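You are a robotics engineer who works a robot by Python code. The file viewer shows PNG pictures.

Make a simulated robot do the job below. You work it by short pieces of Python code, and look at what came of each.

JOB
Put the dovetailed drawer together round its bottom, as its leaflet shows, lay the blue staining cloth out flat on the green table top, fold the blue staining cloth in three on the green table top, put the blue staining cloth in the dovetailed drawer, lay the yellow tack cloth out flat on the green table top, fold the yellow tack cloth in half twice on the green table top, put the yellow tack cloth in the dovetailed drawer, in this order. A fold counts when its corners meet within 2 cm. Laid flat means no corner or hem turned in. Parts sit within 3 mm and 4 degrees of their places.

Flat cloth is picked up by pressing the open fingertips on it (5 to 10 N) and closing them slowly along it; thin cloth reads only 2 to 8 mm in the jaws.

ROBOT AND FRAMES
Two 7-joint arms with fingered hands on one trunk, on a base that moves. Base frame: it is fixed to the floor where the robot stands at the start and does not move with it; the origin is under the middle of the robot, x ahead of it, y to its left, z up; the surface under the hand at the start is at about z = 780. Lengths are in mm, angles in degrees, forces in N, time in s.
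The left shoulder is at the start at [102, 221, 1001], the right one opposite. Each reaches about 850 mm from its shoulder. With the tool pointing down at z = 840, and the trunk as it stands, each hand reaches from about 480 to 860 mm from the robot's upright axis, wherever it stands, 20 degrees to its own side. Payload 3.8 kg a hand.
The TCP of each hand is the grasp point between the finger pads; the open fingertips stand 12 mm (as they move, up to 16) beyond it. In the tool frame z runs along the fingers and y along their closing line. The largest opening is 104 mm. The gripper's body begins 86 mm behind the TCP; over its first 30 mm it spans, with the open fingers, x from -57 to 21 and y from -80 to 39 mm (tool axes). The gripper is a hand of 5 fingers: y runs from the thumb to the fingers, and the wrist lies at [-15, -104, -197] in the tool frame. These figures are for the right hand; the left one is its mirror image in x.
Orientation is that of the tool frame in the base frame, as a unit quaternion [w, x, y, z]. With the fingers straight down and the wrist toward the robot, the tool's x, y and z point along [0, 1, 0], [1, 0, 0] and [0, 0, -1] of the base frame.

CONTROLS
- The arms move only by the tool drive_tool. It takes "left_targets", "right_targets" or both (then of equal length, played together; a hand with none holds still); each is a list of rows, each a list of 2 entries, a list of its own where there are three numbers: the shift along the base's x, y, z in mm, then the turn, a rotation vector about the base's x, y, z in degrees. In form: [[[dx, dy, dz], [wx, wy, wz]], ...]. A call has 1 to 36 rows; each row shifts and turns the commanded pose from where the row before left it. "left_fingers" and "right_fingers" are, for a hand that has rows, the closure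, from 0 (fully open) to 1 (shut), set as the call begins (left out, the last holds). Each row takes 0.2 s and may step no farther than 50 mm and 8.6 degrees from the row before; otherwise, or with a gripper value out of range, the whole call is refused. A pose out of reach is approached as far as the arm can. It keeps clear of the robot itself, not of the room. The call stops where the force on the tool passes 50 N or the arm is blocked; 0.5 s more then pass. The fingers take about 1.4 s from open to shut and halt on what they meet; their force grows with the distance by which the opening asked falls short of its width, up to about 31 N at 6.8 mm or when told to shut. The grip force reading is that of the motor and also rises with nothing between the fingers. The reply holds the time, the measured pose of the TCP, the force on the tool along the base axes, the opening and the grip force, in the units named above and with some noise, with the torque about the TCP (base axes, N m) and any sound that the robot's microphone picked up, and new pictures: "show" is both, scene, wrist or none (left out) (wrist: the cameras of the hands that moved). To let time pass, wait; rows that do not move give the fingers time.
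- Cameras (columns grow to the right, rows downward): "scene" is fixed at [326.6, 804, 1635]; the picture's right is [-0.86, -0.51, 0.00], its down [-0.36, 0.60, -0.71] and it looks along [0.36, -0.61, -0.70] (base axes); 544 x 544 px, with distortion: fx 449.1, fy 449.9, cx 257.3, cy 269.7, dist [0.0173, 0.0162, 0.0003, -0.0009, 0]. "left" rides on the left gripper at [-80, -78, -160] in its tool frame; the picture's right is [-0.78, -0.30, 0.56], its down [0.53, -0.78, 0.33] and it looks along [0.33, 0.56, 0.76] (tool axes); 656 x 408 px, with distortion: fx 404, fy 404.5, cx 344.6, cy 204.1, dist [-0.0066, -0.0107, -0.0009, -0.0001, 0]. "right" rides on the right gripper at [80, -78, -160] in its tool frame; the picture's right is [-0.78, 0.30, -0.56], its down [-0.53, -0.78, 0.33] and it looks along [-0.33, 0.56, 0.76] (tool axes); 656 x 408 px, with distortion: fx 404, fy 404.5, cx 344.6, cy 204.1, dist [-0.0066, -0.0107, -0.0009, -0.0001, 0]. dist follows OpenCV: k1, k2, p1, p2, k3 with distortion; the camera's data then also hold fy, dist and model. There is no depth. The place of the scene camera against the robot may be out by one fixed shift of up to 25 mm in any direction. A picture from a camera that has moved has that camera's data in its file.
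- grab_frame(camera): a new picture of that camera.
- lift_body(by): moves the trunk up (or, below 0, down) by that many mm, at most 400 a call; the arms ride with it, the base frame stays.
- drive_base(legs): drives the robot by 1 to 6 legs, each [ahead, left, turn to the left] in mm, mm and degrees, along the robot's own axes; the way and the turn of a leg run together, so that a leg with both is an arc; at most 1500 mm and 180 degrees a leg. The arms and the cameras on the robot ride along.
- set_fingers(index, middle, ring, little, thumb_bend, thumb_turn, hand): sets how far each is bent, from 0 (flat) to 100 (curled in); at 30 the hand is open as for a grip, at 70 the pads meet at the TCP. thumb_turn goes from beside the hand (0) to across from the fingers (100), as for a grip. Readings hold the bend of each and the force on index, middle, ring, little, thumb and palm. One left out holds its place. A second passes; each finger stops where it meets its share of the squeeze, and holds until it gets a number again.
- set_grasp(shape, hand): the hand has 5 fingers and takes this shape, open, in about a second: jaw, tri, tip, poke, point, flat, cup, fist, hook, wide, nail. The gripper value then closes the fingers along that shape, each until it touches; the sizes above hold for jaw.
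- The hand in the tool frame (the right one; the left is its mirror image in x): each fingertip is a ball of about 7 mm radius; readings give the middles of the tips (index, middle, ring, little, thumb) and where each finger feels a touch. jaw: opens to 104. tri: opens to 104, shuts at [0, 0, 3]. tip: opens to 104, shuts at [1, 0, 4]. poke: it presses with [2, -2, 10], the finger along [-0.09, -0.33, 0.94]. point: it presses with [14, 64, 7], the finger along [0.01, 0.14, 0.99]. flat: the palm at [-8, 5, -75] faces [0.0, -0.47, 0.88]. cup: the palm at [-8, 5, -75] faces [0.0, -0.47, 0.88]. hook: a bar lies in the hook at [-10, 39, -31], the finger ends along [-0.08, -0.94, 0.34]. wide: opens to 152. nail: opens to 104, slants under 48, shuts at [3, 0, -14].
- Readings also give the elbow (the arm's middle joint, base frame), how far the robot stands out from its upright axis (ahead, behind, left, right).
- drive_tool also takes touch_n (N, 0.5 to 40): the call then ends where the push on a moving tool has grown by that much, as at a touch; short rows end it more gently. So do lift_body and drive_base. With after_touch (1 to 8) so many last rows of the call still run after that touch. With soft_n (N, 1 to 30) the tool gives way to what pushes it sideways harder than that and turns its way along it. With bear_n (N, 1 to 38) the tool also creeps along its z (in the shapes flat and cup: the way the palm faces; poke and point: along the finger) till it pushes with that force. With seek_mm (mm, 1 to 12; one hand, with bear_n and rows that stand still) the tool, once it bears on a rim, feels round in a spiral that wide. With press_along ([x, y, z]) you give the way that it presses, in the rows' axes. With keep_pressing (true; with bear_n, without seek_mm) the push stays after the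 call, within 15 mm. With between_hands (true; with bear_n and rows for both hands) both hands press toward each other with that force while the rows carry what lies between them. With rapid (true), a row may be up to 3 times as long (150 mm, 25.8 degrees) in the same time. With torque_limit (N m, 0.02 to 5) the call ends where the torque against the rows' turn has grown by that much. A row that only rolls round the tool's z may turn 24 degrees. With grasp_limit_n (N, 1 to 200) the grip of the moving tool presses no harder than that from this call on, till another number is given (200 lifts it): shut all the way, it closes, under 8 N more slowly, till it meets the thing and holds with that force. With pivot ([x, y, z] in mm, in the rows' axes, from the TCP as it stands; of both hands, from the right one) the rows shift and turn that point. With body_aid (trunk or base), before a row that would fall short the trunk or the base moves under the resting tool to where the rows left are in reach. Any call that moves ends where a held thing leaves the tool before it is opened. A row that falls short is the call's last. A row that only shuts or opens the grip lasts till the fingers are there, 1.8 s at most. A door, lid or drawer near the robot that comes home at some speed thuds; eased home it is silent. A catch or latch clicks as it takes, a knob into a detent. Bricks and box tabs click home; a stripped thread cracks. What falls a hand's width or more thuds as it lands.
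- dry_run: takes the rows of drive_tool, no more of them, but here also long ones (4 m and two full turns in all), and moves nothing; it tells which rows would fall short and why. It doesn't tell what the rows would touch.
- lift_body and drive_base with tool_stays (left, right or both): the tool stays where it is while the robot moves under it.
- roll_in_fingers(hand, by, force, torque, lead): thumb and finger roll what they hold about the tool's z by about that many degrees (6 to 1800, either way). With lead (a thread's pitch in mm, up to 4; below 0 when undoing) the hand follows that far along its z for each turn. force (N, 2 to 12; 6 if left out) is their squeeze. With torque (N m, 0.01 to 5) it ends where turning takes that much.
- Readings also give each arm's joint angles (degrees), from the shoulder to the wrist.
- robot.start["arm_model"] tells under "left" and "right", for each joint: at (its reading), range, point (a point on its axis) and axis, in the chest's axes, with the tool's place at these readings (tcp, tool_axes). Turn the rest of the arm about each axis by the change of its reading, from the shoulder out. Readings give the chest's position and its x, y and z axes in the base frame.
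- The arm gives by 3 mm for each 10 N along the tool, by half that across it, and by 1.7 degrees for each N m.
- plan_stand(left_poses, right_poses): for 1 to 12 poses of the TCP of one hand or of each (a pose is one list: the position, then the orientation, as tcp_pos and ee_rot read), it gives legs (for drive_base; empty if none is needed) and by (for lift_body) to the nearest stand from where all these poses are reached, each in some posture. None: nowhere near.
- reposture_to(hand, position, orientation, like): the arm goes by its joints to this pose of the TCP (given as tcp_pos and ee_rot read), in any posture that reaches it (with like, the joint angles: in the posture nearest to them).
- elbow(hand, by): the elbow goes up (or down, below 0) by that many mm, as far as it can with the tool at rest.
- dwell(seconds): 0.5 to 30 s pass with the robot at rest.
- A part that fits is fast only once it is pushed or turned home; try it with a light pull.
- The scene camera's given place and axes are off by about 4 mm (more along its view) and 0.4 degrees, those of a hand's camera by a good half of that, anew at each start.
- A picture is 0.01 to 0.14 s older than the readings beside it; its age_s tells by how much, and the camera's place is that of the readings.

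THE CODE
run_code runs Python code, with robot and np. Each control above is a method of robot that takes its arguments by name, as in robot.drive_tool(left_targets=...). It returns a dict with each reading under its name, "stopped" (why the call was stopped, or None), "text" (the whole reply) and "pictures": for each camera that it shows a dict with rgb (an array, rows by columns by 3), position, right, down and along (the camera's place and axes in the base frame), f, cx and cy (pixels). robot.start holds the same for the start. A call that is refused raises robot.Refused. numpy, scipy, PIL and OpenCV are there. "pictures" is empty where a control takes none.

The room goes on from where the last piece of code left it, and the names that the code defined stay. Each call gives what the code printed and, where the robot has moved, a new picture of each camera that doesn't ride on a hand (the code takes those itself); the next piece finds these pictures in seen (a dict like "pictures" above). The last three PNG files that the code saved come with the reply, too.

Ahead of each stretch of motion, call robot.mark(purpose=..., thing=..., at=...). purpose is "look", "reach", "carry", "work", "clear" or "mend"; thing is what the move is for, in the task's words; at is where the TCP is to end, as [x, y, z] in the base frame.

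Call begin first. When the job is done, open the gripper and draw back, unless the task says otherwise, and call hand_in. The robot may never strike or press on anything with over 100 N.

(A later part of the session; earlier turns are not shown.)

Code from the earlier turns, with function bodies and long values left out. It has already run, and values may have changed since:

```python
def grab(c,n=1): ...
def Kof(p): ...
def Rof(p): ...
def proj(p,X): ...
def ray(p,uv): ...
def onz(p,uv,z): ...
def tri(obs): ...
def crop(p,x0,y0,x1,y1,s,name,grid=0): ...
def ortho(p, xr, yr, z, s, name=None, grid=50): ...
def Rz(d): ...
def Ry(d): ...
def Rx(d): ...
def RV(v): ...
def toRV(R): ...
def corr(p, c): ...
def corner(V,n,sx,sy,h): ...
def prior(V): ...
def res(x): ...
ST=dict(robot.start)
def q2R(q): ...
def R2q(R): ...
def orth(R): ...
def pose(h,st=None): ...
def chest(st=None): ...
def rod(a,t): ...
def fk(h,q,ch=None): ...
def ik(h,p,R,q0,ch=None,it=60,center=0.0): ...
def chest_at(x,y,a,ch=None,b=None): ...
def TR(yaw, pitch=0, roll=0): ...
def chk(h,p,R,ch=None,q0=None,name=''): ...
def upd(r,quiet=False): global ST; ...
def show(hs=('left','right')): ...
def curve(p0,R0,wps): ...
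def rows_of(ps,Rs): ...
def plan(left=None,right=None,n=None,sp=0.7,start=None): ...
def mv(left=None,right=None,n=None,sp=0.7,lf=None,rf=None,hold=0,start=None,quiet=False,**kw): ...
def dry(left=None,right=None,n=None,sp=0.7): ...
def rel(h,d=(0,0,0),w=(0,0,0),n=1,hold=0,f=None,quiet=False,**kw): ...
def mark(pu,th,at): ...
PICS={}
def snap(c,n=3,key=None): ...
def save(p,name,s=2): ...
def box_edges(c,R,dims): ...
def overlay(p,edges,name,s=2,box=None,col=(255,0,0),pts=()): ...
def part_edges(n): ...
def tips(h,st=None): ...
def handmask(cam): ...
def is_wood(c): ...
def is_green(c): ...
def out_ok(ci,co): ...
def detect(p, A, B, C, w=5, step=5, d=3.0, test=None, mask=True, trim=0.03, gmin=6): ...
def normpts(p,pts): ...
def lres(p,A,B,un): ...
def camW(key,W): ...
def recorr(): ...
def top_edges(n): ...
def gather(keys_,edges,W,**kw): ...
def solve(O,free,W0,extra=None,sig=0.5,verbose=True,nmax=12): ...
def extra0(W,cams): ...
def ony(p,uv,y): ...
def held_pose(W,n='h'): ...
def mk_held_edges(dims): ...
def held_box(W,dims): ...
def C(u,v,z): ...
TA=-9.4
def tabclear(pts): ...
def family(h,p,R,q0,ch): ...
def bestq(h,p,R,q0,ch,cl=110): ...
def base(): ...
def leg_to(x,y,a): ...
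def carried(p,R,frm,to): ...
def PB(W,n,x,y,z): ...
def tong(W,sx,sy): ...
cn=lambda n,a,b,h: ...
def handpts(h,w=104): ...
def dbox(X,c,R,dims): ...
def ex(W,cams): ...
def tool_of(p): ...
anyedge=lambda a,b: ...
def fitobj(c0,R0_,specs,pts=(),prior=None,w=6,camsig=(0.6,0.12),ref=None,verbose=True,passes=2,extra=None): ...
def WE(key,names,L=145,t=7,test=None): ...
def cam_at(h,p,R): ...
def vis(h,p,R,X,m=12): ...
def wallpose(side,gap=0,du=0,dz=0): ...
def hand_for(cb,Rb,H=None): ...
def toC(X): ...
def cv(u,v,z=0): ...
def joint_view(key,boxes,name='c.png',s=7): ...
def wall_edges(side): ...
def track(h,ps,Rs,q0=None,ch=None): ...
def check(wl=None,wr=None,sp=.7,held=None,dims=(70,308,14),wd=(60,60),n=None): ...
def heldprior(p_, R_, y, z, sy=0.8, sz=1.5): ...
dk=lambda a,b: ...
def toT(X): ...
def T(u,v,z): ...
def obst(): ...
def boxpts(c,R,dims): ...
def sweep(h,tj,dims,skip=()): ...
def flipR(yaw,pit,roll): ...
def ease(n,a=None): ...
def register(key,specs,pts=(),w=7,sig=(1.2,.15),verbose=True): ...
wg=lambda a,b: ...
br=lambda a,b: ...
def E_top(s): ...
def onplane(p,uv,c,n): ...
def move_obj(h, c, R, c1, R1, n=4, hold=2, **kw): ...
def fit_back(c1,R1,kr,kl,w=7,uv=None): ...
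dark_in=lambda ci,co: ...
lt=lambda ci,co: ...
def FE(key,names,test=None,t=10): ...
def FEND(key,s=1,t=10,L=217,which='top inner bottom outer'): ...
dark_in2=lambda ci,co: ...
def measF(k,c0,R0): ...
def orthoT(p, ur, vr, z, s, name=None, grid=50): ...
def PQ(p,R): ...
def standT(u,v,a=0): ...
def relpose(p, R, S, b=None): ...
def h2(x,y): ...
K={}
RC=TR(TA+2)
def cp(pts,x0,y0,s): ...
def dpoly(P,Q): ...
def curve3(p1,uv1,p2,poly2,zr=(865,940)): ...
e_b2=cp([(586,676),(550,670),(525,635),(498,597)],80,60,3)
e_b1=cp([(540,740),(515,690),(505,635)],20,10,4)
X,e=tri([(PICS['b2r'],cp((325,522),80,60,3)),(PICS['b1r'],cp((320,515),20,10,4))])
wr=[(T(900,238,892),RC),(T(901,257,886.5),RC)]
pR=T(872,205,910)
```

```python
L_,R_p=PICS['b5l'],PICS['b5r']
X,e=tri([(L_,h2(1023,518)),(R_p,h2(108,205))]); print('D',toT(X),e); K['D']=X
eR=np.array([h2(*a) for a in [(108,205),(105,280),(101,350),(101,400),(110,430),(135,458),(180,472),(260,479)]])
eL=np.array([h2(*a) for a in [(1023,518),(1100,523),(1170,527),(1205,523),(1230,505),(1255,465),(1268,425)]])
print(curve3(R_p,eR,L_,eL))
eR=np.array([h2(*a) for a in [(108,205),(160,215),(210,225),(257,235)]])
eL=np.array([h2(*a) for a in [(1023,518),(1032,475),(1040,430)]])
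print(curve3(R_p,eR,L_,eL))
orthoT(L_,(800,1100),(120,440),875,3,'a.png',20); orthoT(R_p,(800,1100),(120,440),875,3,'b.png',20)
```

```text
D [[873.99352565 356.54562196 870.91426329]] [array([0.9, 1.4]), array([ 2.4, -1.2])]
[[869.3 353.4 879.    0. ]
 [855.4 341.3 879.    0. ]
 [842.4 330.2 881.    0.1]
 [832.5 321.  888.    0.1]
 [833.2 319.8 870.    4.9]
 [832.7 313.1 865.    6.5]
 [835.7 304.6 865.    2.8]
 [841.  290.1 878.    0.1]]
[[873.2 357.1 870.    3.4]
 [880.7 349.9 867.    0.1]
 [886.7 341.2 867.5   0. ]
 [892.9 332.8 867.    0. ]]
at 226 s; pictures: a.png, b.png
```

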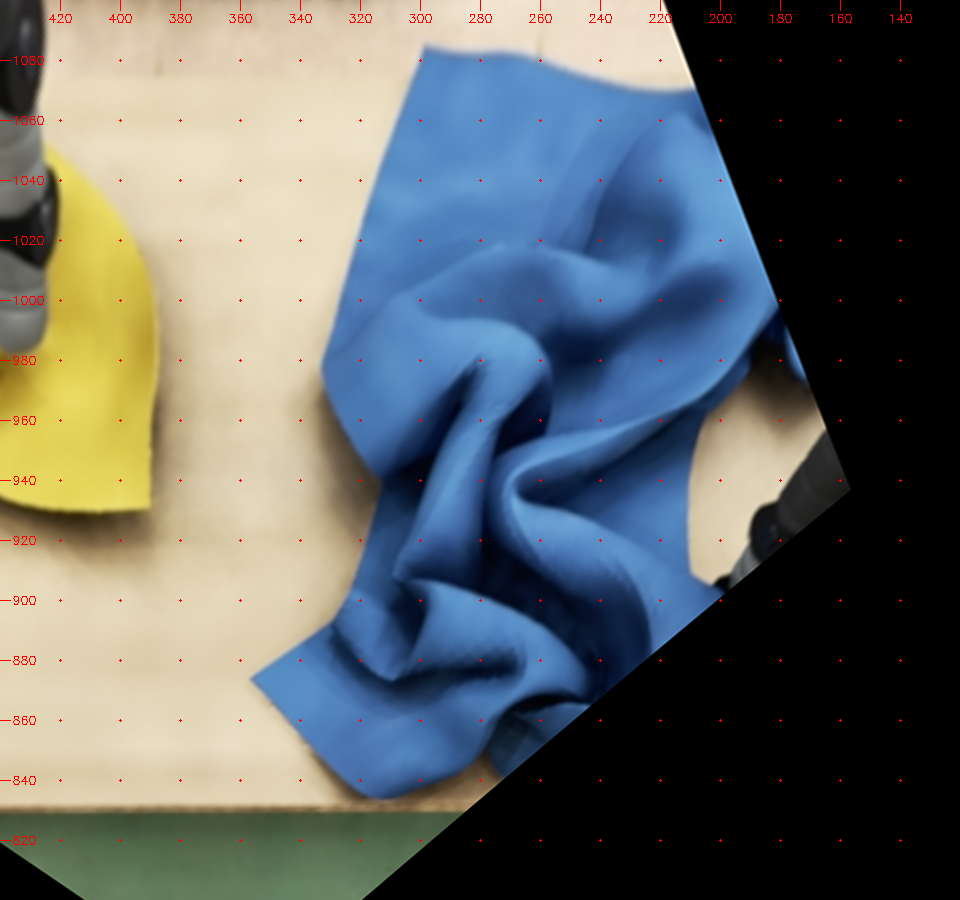

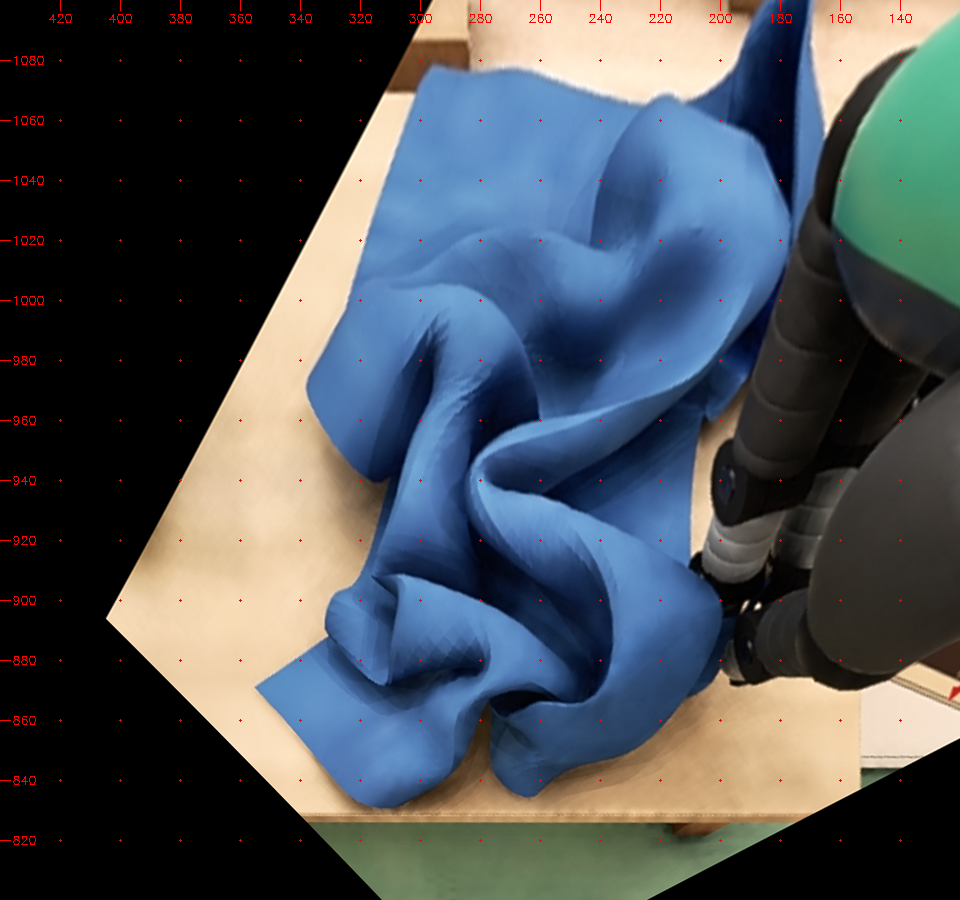

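```python
def Tv(u,v,z=0): return Rz(TA)@np.array([u,v,z],float)
D=T(873.5,355.5,0); a_=Tv(-.75,-.66); b_=Tv(.62,-.785); YL=-52
RDl=TR(TA+YL)
p1=D+22*a_-4*b_+[0,0,900]; p2=D+22*a_+9*b_+[0,0,888]
pl,Rl=pose('left')
wl=[(T(862,375,950),TR(TA-42)),(p1,RDl),(p2,RDl)]
pr,Rr=pose('right'); wr=[(pr,TR(TA+22))]
tj=check(wl,wr,wd=(32,0)); r=dry(wl,wr)
mark('reach','blue staining cloth',p2)
mv(wl,wr,n=11,lf=0.69,hold=1)
tp=tips('left'); print(np.c_[(tp-D)@a_,(tp-D)@b_,tp[:,2]].round(1))
snap('left',4,'b6l'); snap('right',4,'b6r')
crop(PICS['b6l'],220,80,600,408,3,'a.png'); crop(PICS['b6r'],0,0,400,340,3,'b.png')
```

```text
left rows 9 maxerr 0 min margin 40 elbow clear 231 end q [113.  25. -81.  63.  98. -65. -15.] [ 630.  506. 1025.]
right rows 9 maxerr 0 min margin 38 elbow clear 226 end q [109.  28. -73.  73.  71. -73.  23.] [ 522. -134. 1014.]
hand-hand [129, 131, 133, 131, 127, 122, 114, 92, 77, 70]
9 rows; every row is in reach
left fingertips at the last pose, as now bent (base frame): [[915.0, 159.0, 884.0], [930.0, 167.0, 884.0], [945.0, 175.0, 888.0], [958.0, 180.0, 900.0], [891.0, 216.0, 885.0]]
right fingertips at the last pose, as now bent (base frame): [[899.0, 69.0, 905.0], [894.0, 49.0, 907.0], [901.0, 33.0, 910.0], [906.0, 19.0, 922.0], [892.0, 59.0, 908.0]]
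t 229.0 stopped: None base [204.5, 247.8, -9.1] []
  l [903.8 188.5 887.5] z [ 0.001  0.002 -1.   ] y [ 0.484 -0.875 -0.001] F [0.1, 0.2, -0.2] M [0.01, 0.0, 0.0] w 30.9 g 0.1 ff [0.0, 0.1, 0.0, 0.0, 0.0, 0.1] q [113, 25, -81, 64, 97, -65, -14]
  r [895.2  60.9 910.6] z [ 0.004 -0.001 -1.   ] y [0.977 0.211 0.004] F [-0.1, 0.6, -0.4] M [-0.02, 0.02, 0.01] w 0.0 g 31.1 ff [0.0, 0.1, 0.0, 0.1, 0.0, 0.1] q [110, 28, -73, 73, 71, -72, 23]
[[ 31.8  32.1 883.2]
 [ 14.   33.3 883.5]
 [ -2.7  32.6 887.1]
 [-16.9  35.  899.6]
 [ 22.1 -14.4 885.3]]
at 229 s; pictures: scene, a.png, b.png
```

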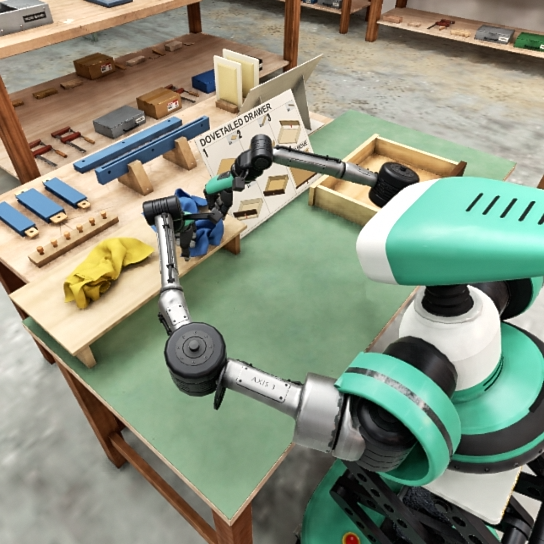

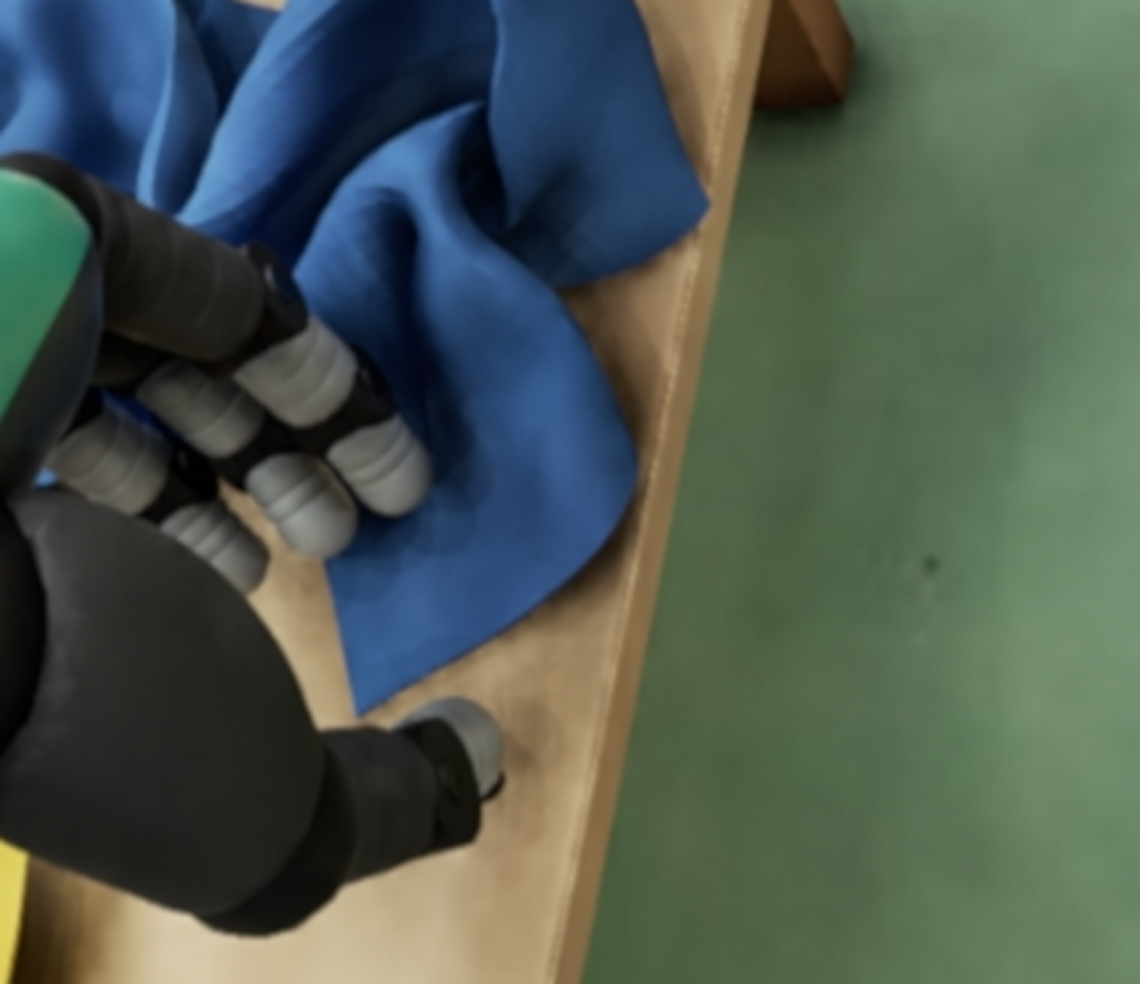

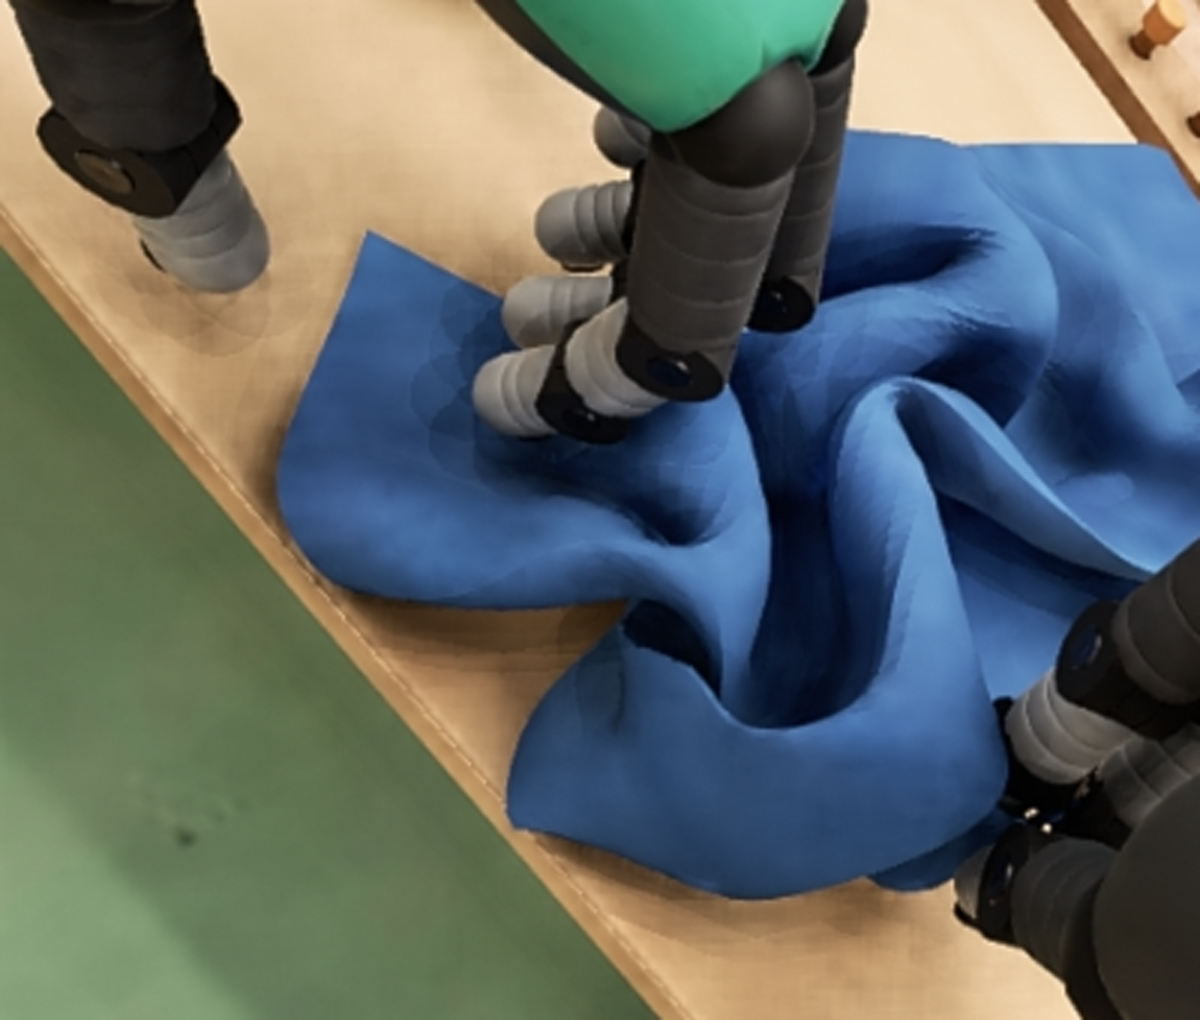

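```python
mark('work','blue staining cloth',pose('left')[0]-[0,0,6])
rel('left',(0,0,-5),n=2,hold=3,bear_n=6)
snap('right',2,'b7r')
print(ST['left_touch'],toT(tips('left')).round(1))
rel('left',(0,0,0),n=4,f=1.0,bear_n=6,grasp_limit_n=7)
print(ST['left_touch'],toT(tips('left')).round(1))
snap('left',3,'b8l'); snap('right',3,'b8r')
crop(PICS['b7r'],0,0,300,260,4,'a.png'); crop(PICS['b8r'],0,0,300,260,4,'b.png'); crop(PICS['b8l'],220,80,600,408,3,'c.png')
```

```text
t 230.4 stopped: None base [204.6, 247.8, -9.1] []
  l [904.7 187.2 882.6] z [ 0.009 -0.002 -1.   ] y [ 0.483 -0.876  0.006] F [0.5, -0.1, 6.9] M [-0.11, -0.1, 0.02] w 32.8 g 0.1 ff [0.1, 0.1, 0.0, 0.0, 0.4, 0.0] q [112, 26, -81, 65, 96, -64, -14]
[None, None, None, None, [-3.8, -28.0, 12.5]] [[870.8 310.5 878.4]
 [885.6 320.6 878.8]
 [898.3 331.5 882.5]
 [910.9 338.5 895. ]
 [847.7 351.5 880.3]]
t 232.5 stopped: None base [204.5, 247.9, -9.1] []
  l [904.7 188.6 882.8] z [ 0.004 -0.001 -1.   ] y [ 0.483 -0.876  0.003] F [0.8, -1.4, 6.2] M [0.02, -0.04, 0.0] w 0.0 g 7.3 ff [0.0, 0.0, 0.0, 0.0, 0.0, 0.0] q [112, 25, -81, 64, 96, -64, -14]
[None, None, None, None, [-3.8, -28.0, 12.5]] [[858.7 327.4 879.5]
 [871.  339.1 879.7]
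 [883.7 351.2 881.7]
 [896.5 358.  895.9]
 [859.6 339.3 879.3]]
at 233 s; pictures: scene, a.png, b.png, c.png
```

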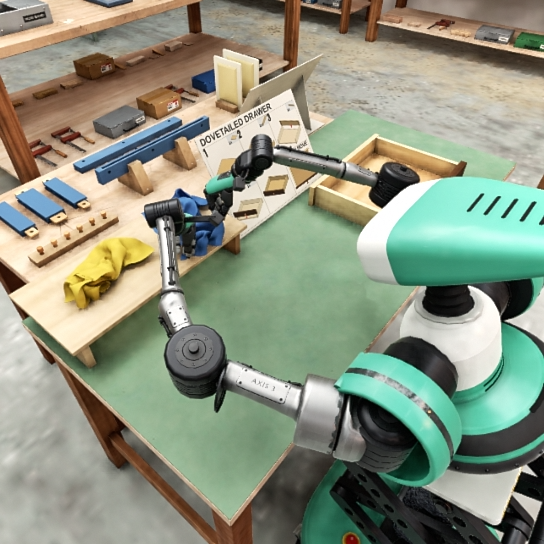

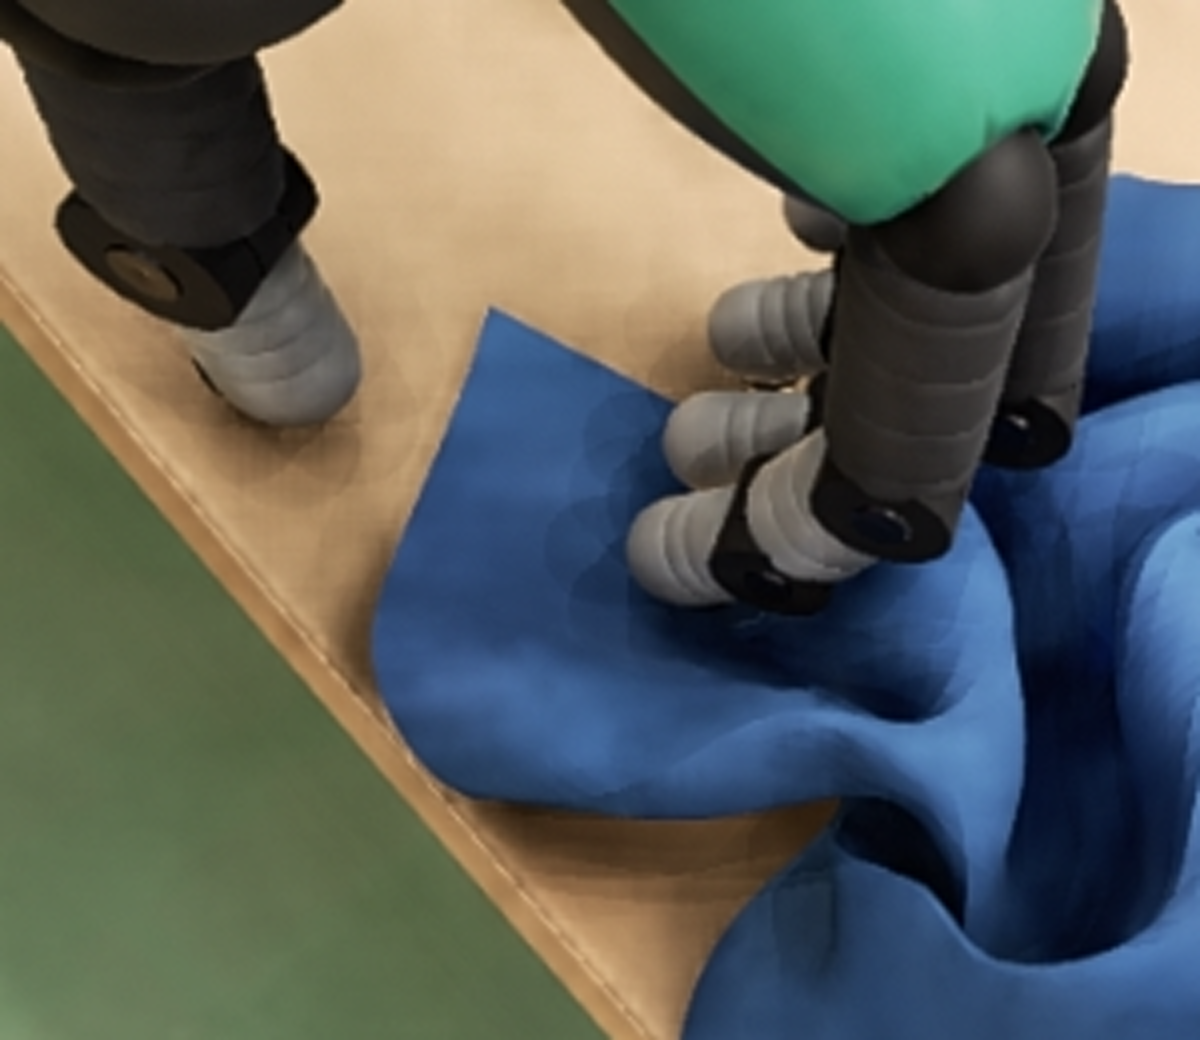

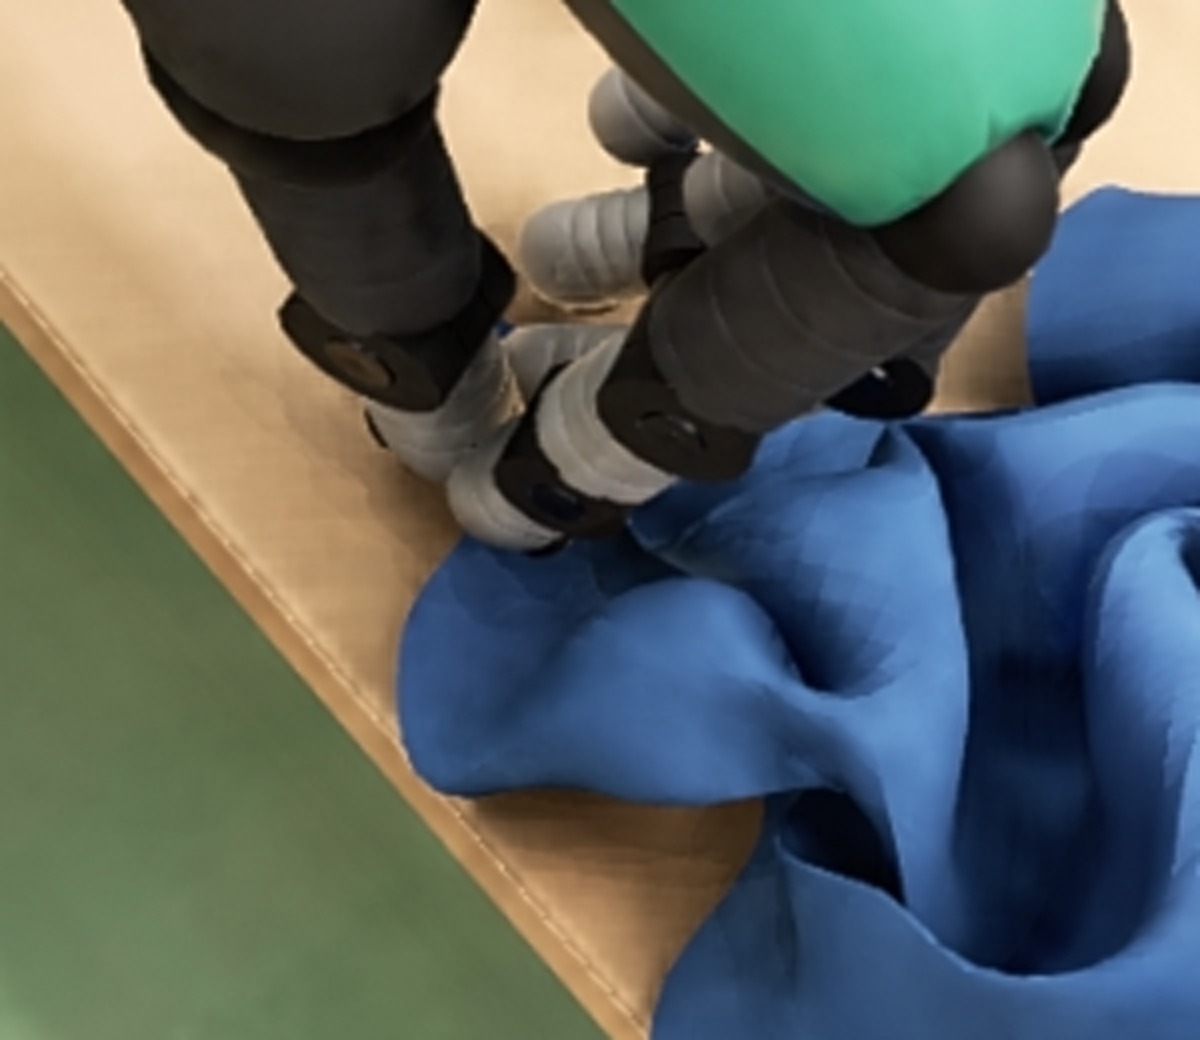

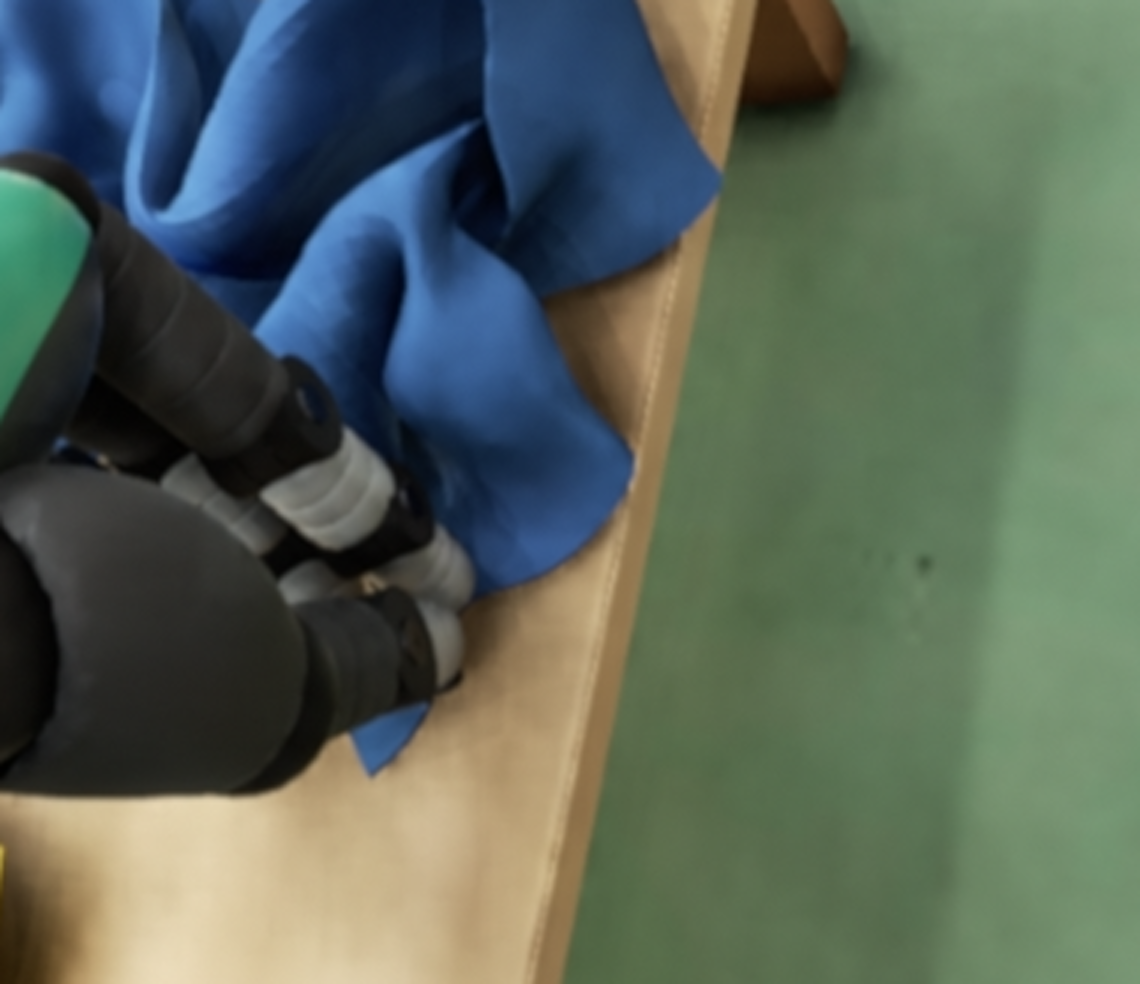

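```python
rel('left',(0,0,0),n=1,f=1.0,grasp_limit_n=200,quiet=True)
rel('left',Tv(0,6,24),n=4,hold=1)
snap('left',3,'b9l'); snap('right',3,'b9r')
crop(PICS['b9r'],0,0,300,260,4,'b.png'); crop(PICS['b9l'],220,80,600,408,3,'c.png')
```

```text
t 234.7 stopped: None base [204.5, 247.8, -9.1] []
  l [905.3 194.2 902.7] z [ 0.002 -0.001 -1.   ] y [ 0.483 -0.876  0.002] F [0.0, -0.1, 0.2] M [-0.02, 0.02, 0.03] w 0.0 g 31.1 ff [0.0, 0.0, 0.1, 0.0, 0.0, 0.0] q [114, 26, -80, 64, 97, -67, -14]
at 236 s; pictures: scene, b.png, c.png
```

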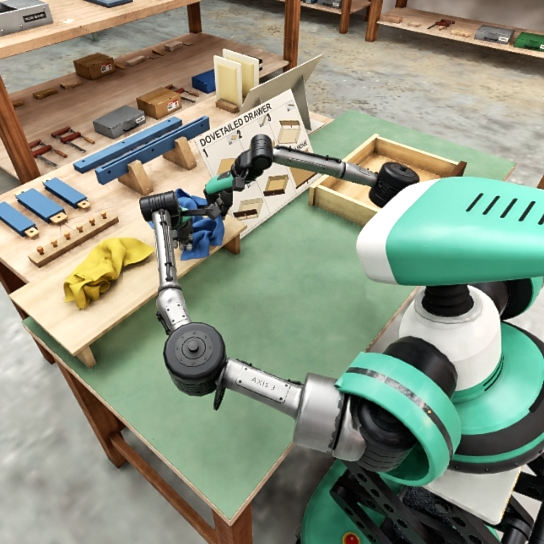

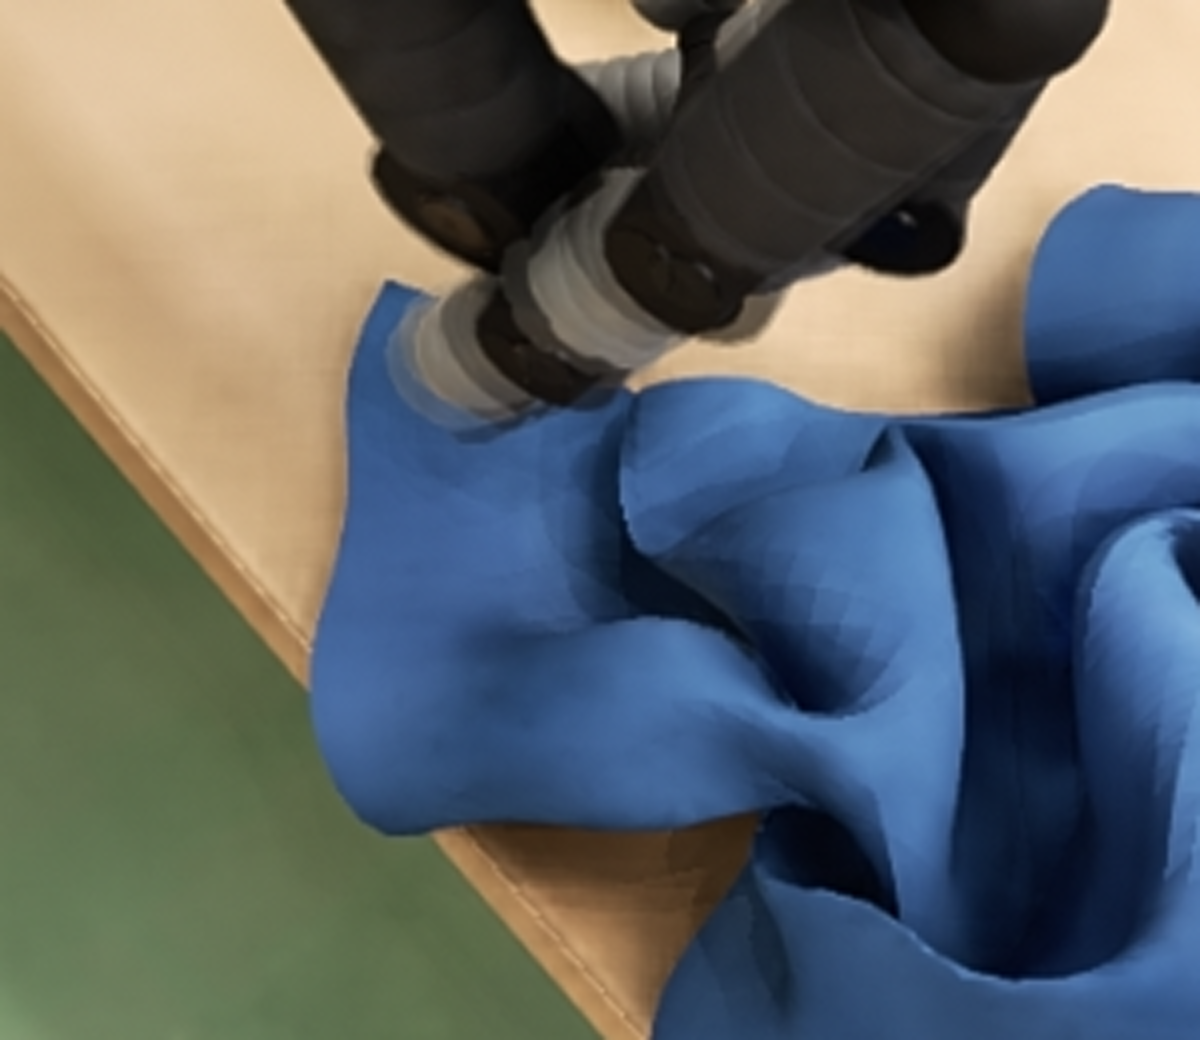

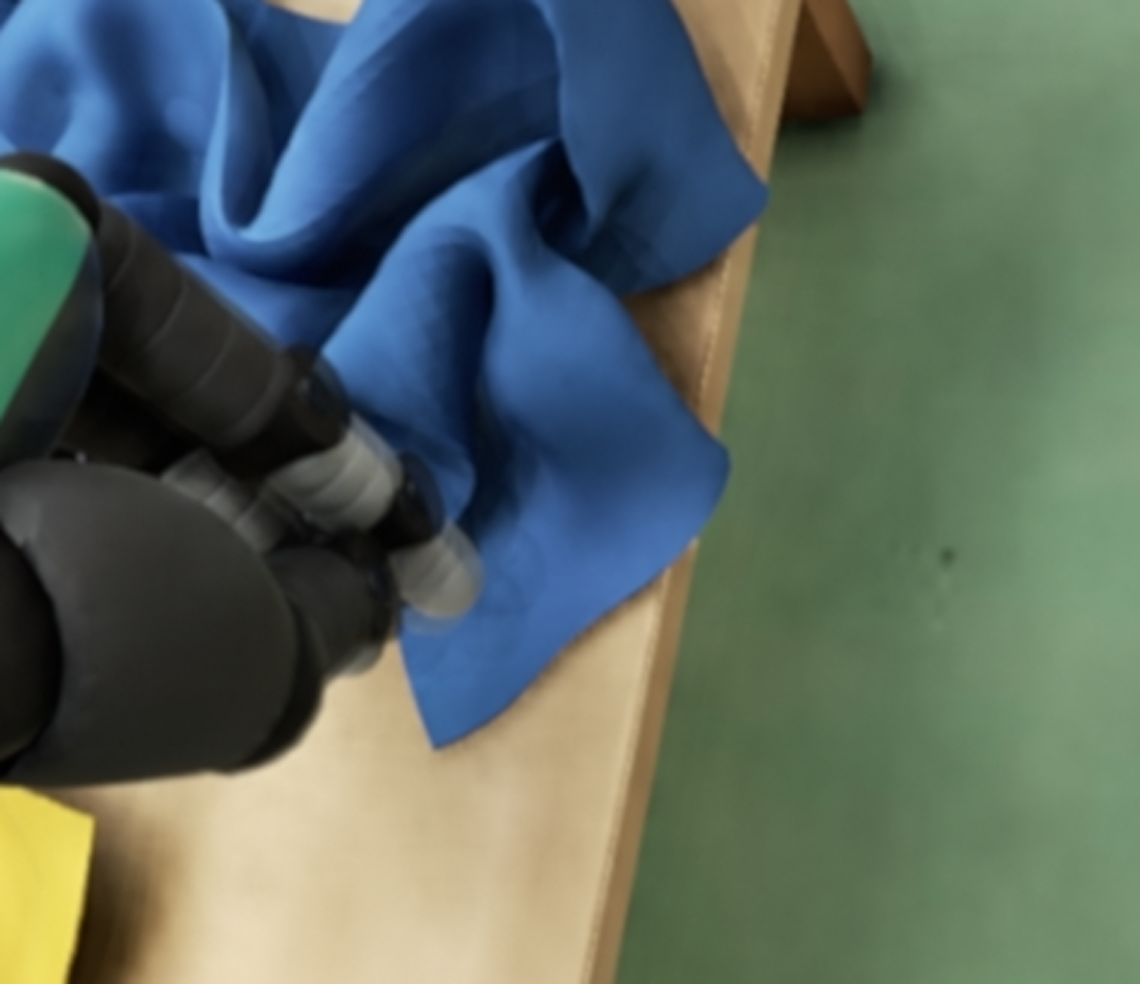

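```python
snap('left',3,'b9l'); snap('right',3,'b9r')
X,e=tri([(PICS['b9l'],cp((437,748),220,80,3)),(PICS['b9r'],cp((388,281),0,0,4))]); print(toT(X),e)
orthoT(PICS['b9l'],(800,920),(260,400),872,6,'a.png',10); orthoT(PICS['b9r'],(800,920),(260,400),872,6,'b.png',10)
print(ST['left_fingertips'],ST['right_fingertips'])
save(PICS['b9r'],'c.png',2)
```

```text
[[864.90334448 358.89153319 872.37103628]] [array([0.6, 0. ]), array([ 0.4, -0.4])]
[[-7.5, 3.4, 4.1], [11.9, 0.8, 3.5], [27.5, 3.5, 1.1], [42.4, 5.9, -12.2], [1.0, 5.3, -1.3]] [[6.5, 6.4, 4.5], [-10.8, -3.2, 2.7], [-27.7, 0.2, -0.3], [-43.7, 2.2, -12.4], [-0.9, -2.7, 2.4]]
at 240 s; pictures: a.png, b.png, c.png
```

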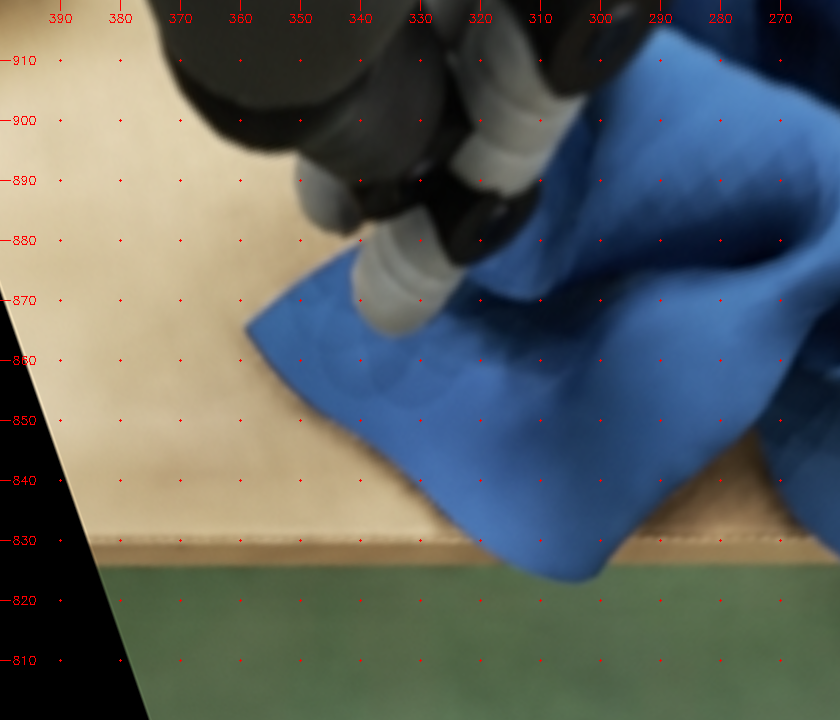

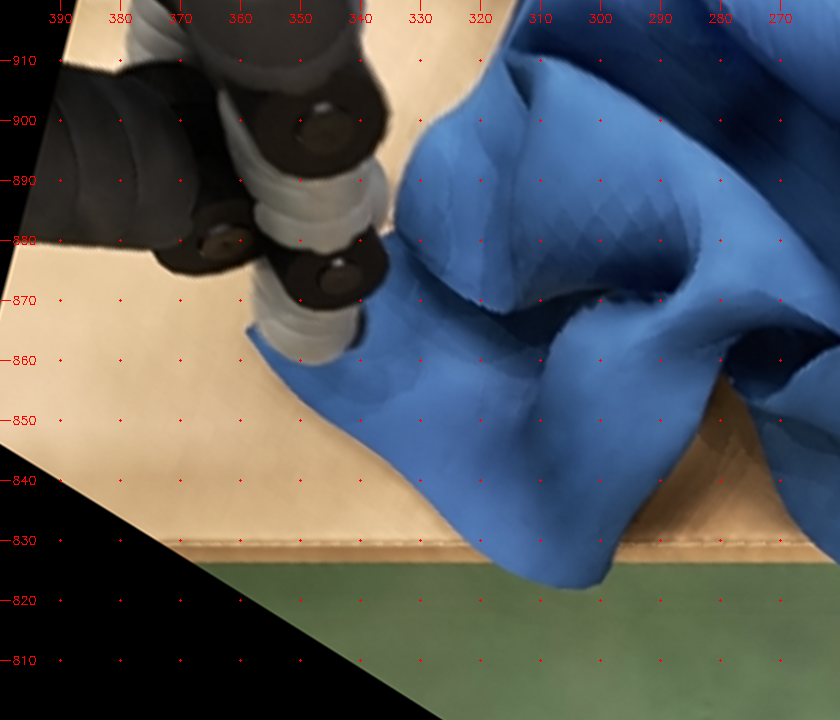

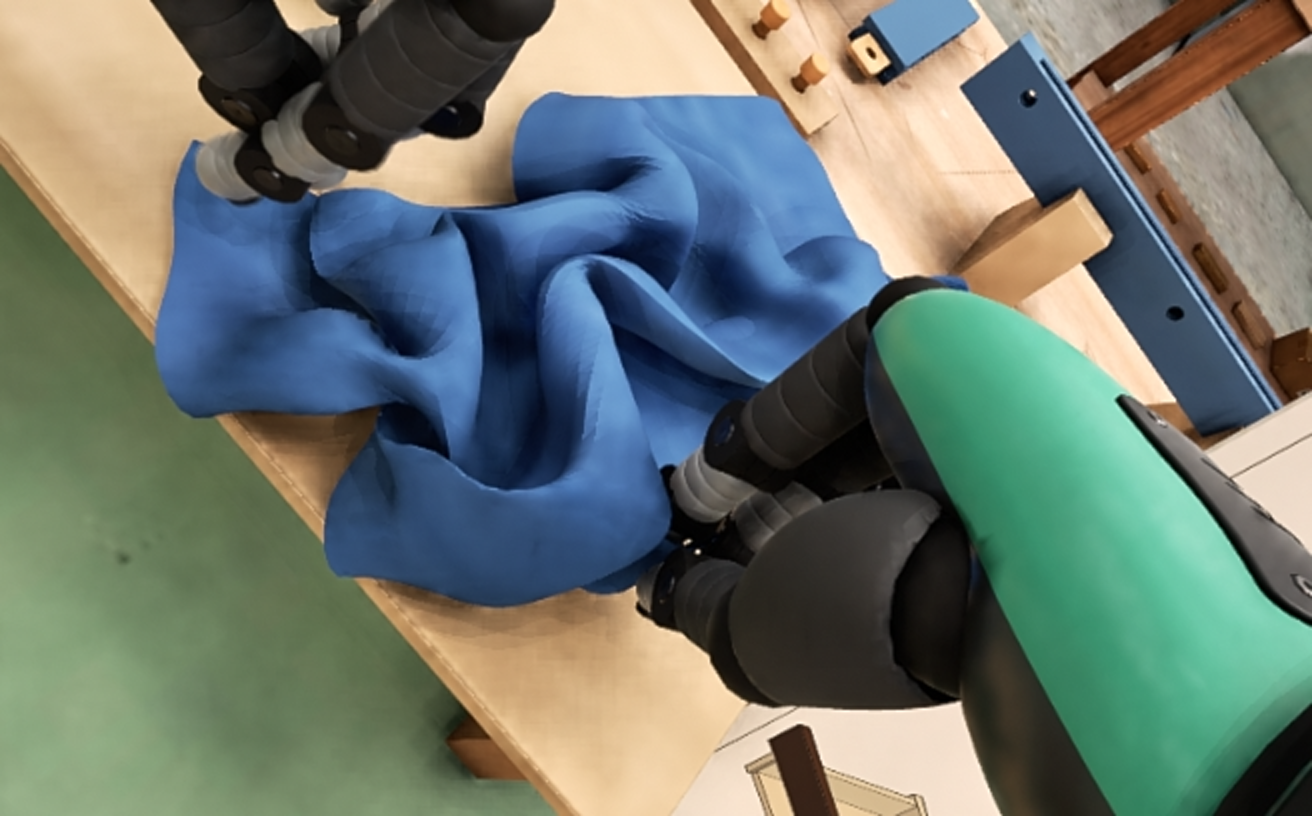

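```python
RE=TR(TA-12,45)
ft=np.array([2.5,7,4.])
def at_ft(X,R): return X-R@ft
pE=at_ft(T(866,336,884),RE); pE0=at_ft(T(852,340,905),TR(TA-20,35))
wl=[(pE0,TR(TA-20,35)),(pE,RE)]
tj=check(wl,None,wd=(60,0)); r=dry(wl)
print('thumb',toT(np.array([a+Ra@[0,-56,2] for a,Ra in zip(*tj['left'])])).round(0).tolist())
print('tips',toT(np.array([a+Ra@ft for a,Ra in zip(*tj['left'])])).round(0).tolist())
```

```text
left rows 13 maxerr 0 min margin 33 elbow clear 160 end q [ 93.  43. -81. 110.  -0. -54.  82.] [594. 591. 941.]
hand-hand [73, 75, 80, 84, 87, 91, 95, 98, 102, 104, 106, 106, 105, 104]
13 rows; every row is in reach
left fingertips at the last pose, as now bent (base frame): [[899.0, 187.0, 879.0], [908.0, 202.0, 881.0], [914.0, 216.0, 883.0], [912.0, 232.0, 895.0], [908.0, 191.0, 895.0]]
thumb [[827.0, 383.0, 901.0], [824.0, 383.0, 900.0], [819.0, 381.0, 897.0], [813.0, 379.0, 894.0], [808.0, 376.0, 890.0], [804.0, 373.0, 887.0], [802.0, 370.0, 883.0], [801.0, 366.0, 879.0], [801.0, 362.0, 876.0], [801.0, 358.0, 872.0], [803.0, 354.0, 868.0], [811.0, 349.0, 855.0], [817.0, 345.0, 846.0], [821.0, 343.0, 841.0]]
tips [[868.0, 335.0, 899.0], [866.0, 336.0, 899.0], [863.0, 336.0, 900.0], [859.0, 337.0, 901.0], [856.0, 337.0, 901.0], [854.0, 338.0, 902.0], [853.0, 338.0, 903.0], [852.0, 339.0, 904.0], [852.0, 339.0, 904.0], [852.0, 340.0, 905.0], [853.0, 340.0, 904.0], [858.0, 338.0, 895.0], [864.0, 337.0, 888.0], [866.0, 336.0, 884.0]]
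at 242 s; pictures: scene
```

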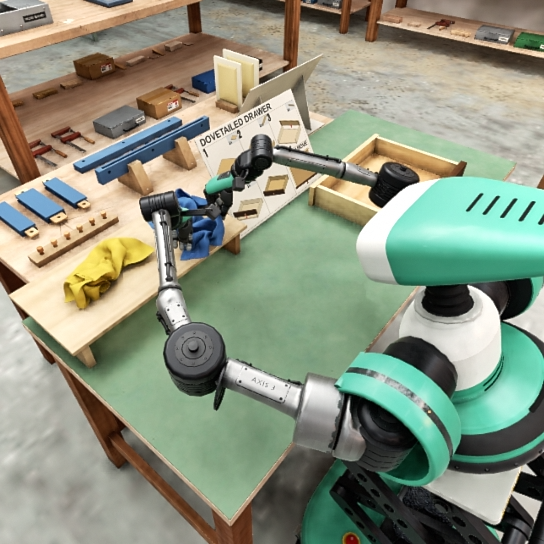

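```python
mark('mend','blue staining cloth',pE)
upd(robot.set_fingers(index=69,middle=69,ring=69,little=69,thumb_bend=28,hand='left'),True); print(ST['left_fingertips'],ST['left_bend'])
pr,Rr=pose('right')
mv(wl,[(pr,Rr)],n=11,hold=1,grasp_limit_n=14)
print(ST['left_fingertips'],ST['right_fingertips']); print(toT(tips('left')).round(1))
snap('left',3,'b10l'); snap('right',3,'b10r')
crop(PICS['b10r'],0,0,400,340,3,'b.png'); crop(PICS['b10l'],220,80,600,408,3,'c.png')
```

```text
[[-5.5, -2.6, 0.5], [11.3, 2.1, 2.4], [28.4, 8.9, 1.5], [42.1, 11.5, -12.2], [1.4, 9.6, -2.1]] [73.0, 72.0, 68.0, 69.0, 76.0, 100.0]
t 246.2 stopped: None base [204.5, 247.8, -9.1] []
  l [900.9 191.1 882.2] z [ 0.656 -0.256 -0.71 ] y [ 0.661 -0.26   0.704] F [0.0, 0.5, 0.5] M [-0.02, -0.03, 0.0] w 1.0 g 0.0 ff [0.1, 0.0, 0.0, 0.1, 0.0, 0.1] q [92, 43, -80, 110, 0, -54, 81]
  r [895.   60.2 910.6] z [ 0.004 -0.001 -1.   ] y [0.977 0.211 0.004] F [0.9, -0.5, -0.7] M [0.02, -0.04, 0.0] w 0.0 g 14.0 ff [0.1, 0.0, 0.0, 0.0, 0.0, 0.1] q [110, 28, -73, 73, 71, -72, 23]
[[-6.2, 0.4, 1.0], [11.2, 3.9, 2.5], [28.4, 8.9, 1.5], [42.1, 11.5, -12.2], [1.3, 13.1, -3.6]] [[10.2, 4.7, 4.9], [-11.5, -0.5, 4.4], [-27.7, 0.2, -0.3], [-43.7, 2.2, -12.4], [-1.8, -2.2, 2.5]]
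[[857.3 329.4 881.8]
 [864.3 345.7 883.2]
 [870.7 361.9 887.4]
 [865.9 376.9 899. ]
 [864.5 335.5 894. ]]
at 246 s; pictures: scene, b.png, c.png
```

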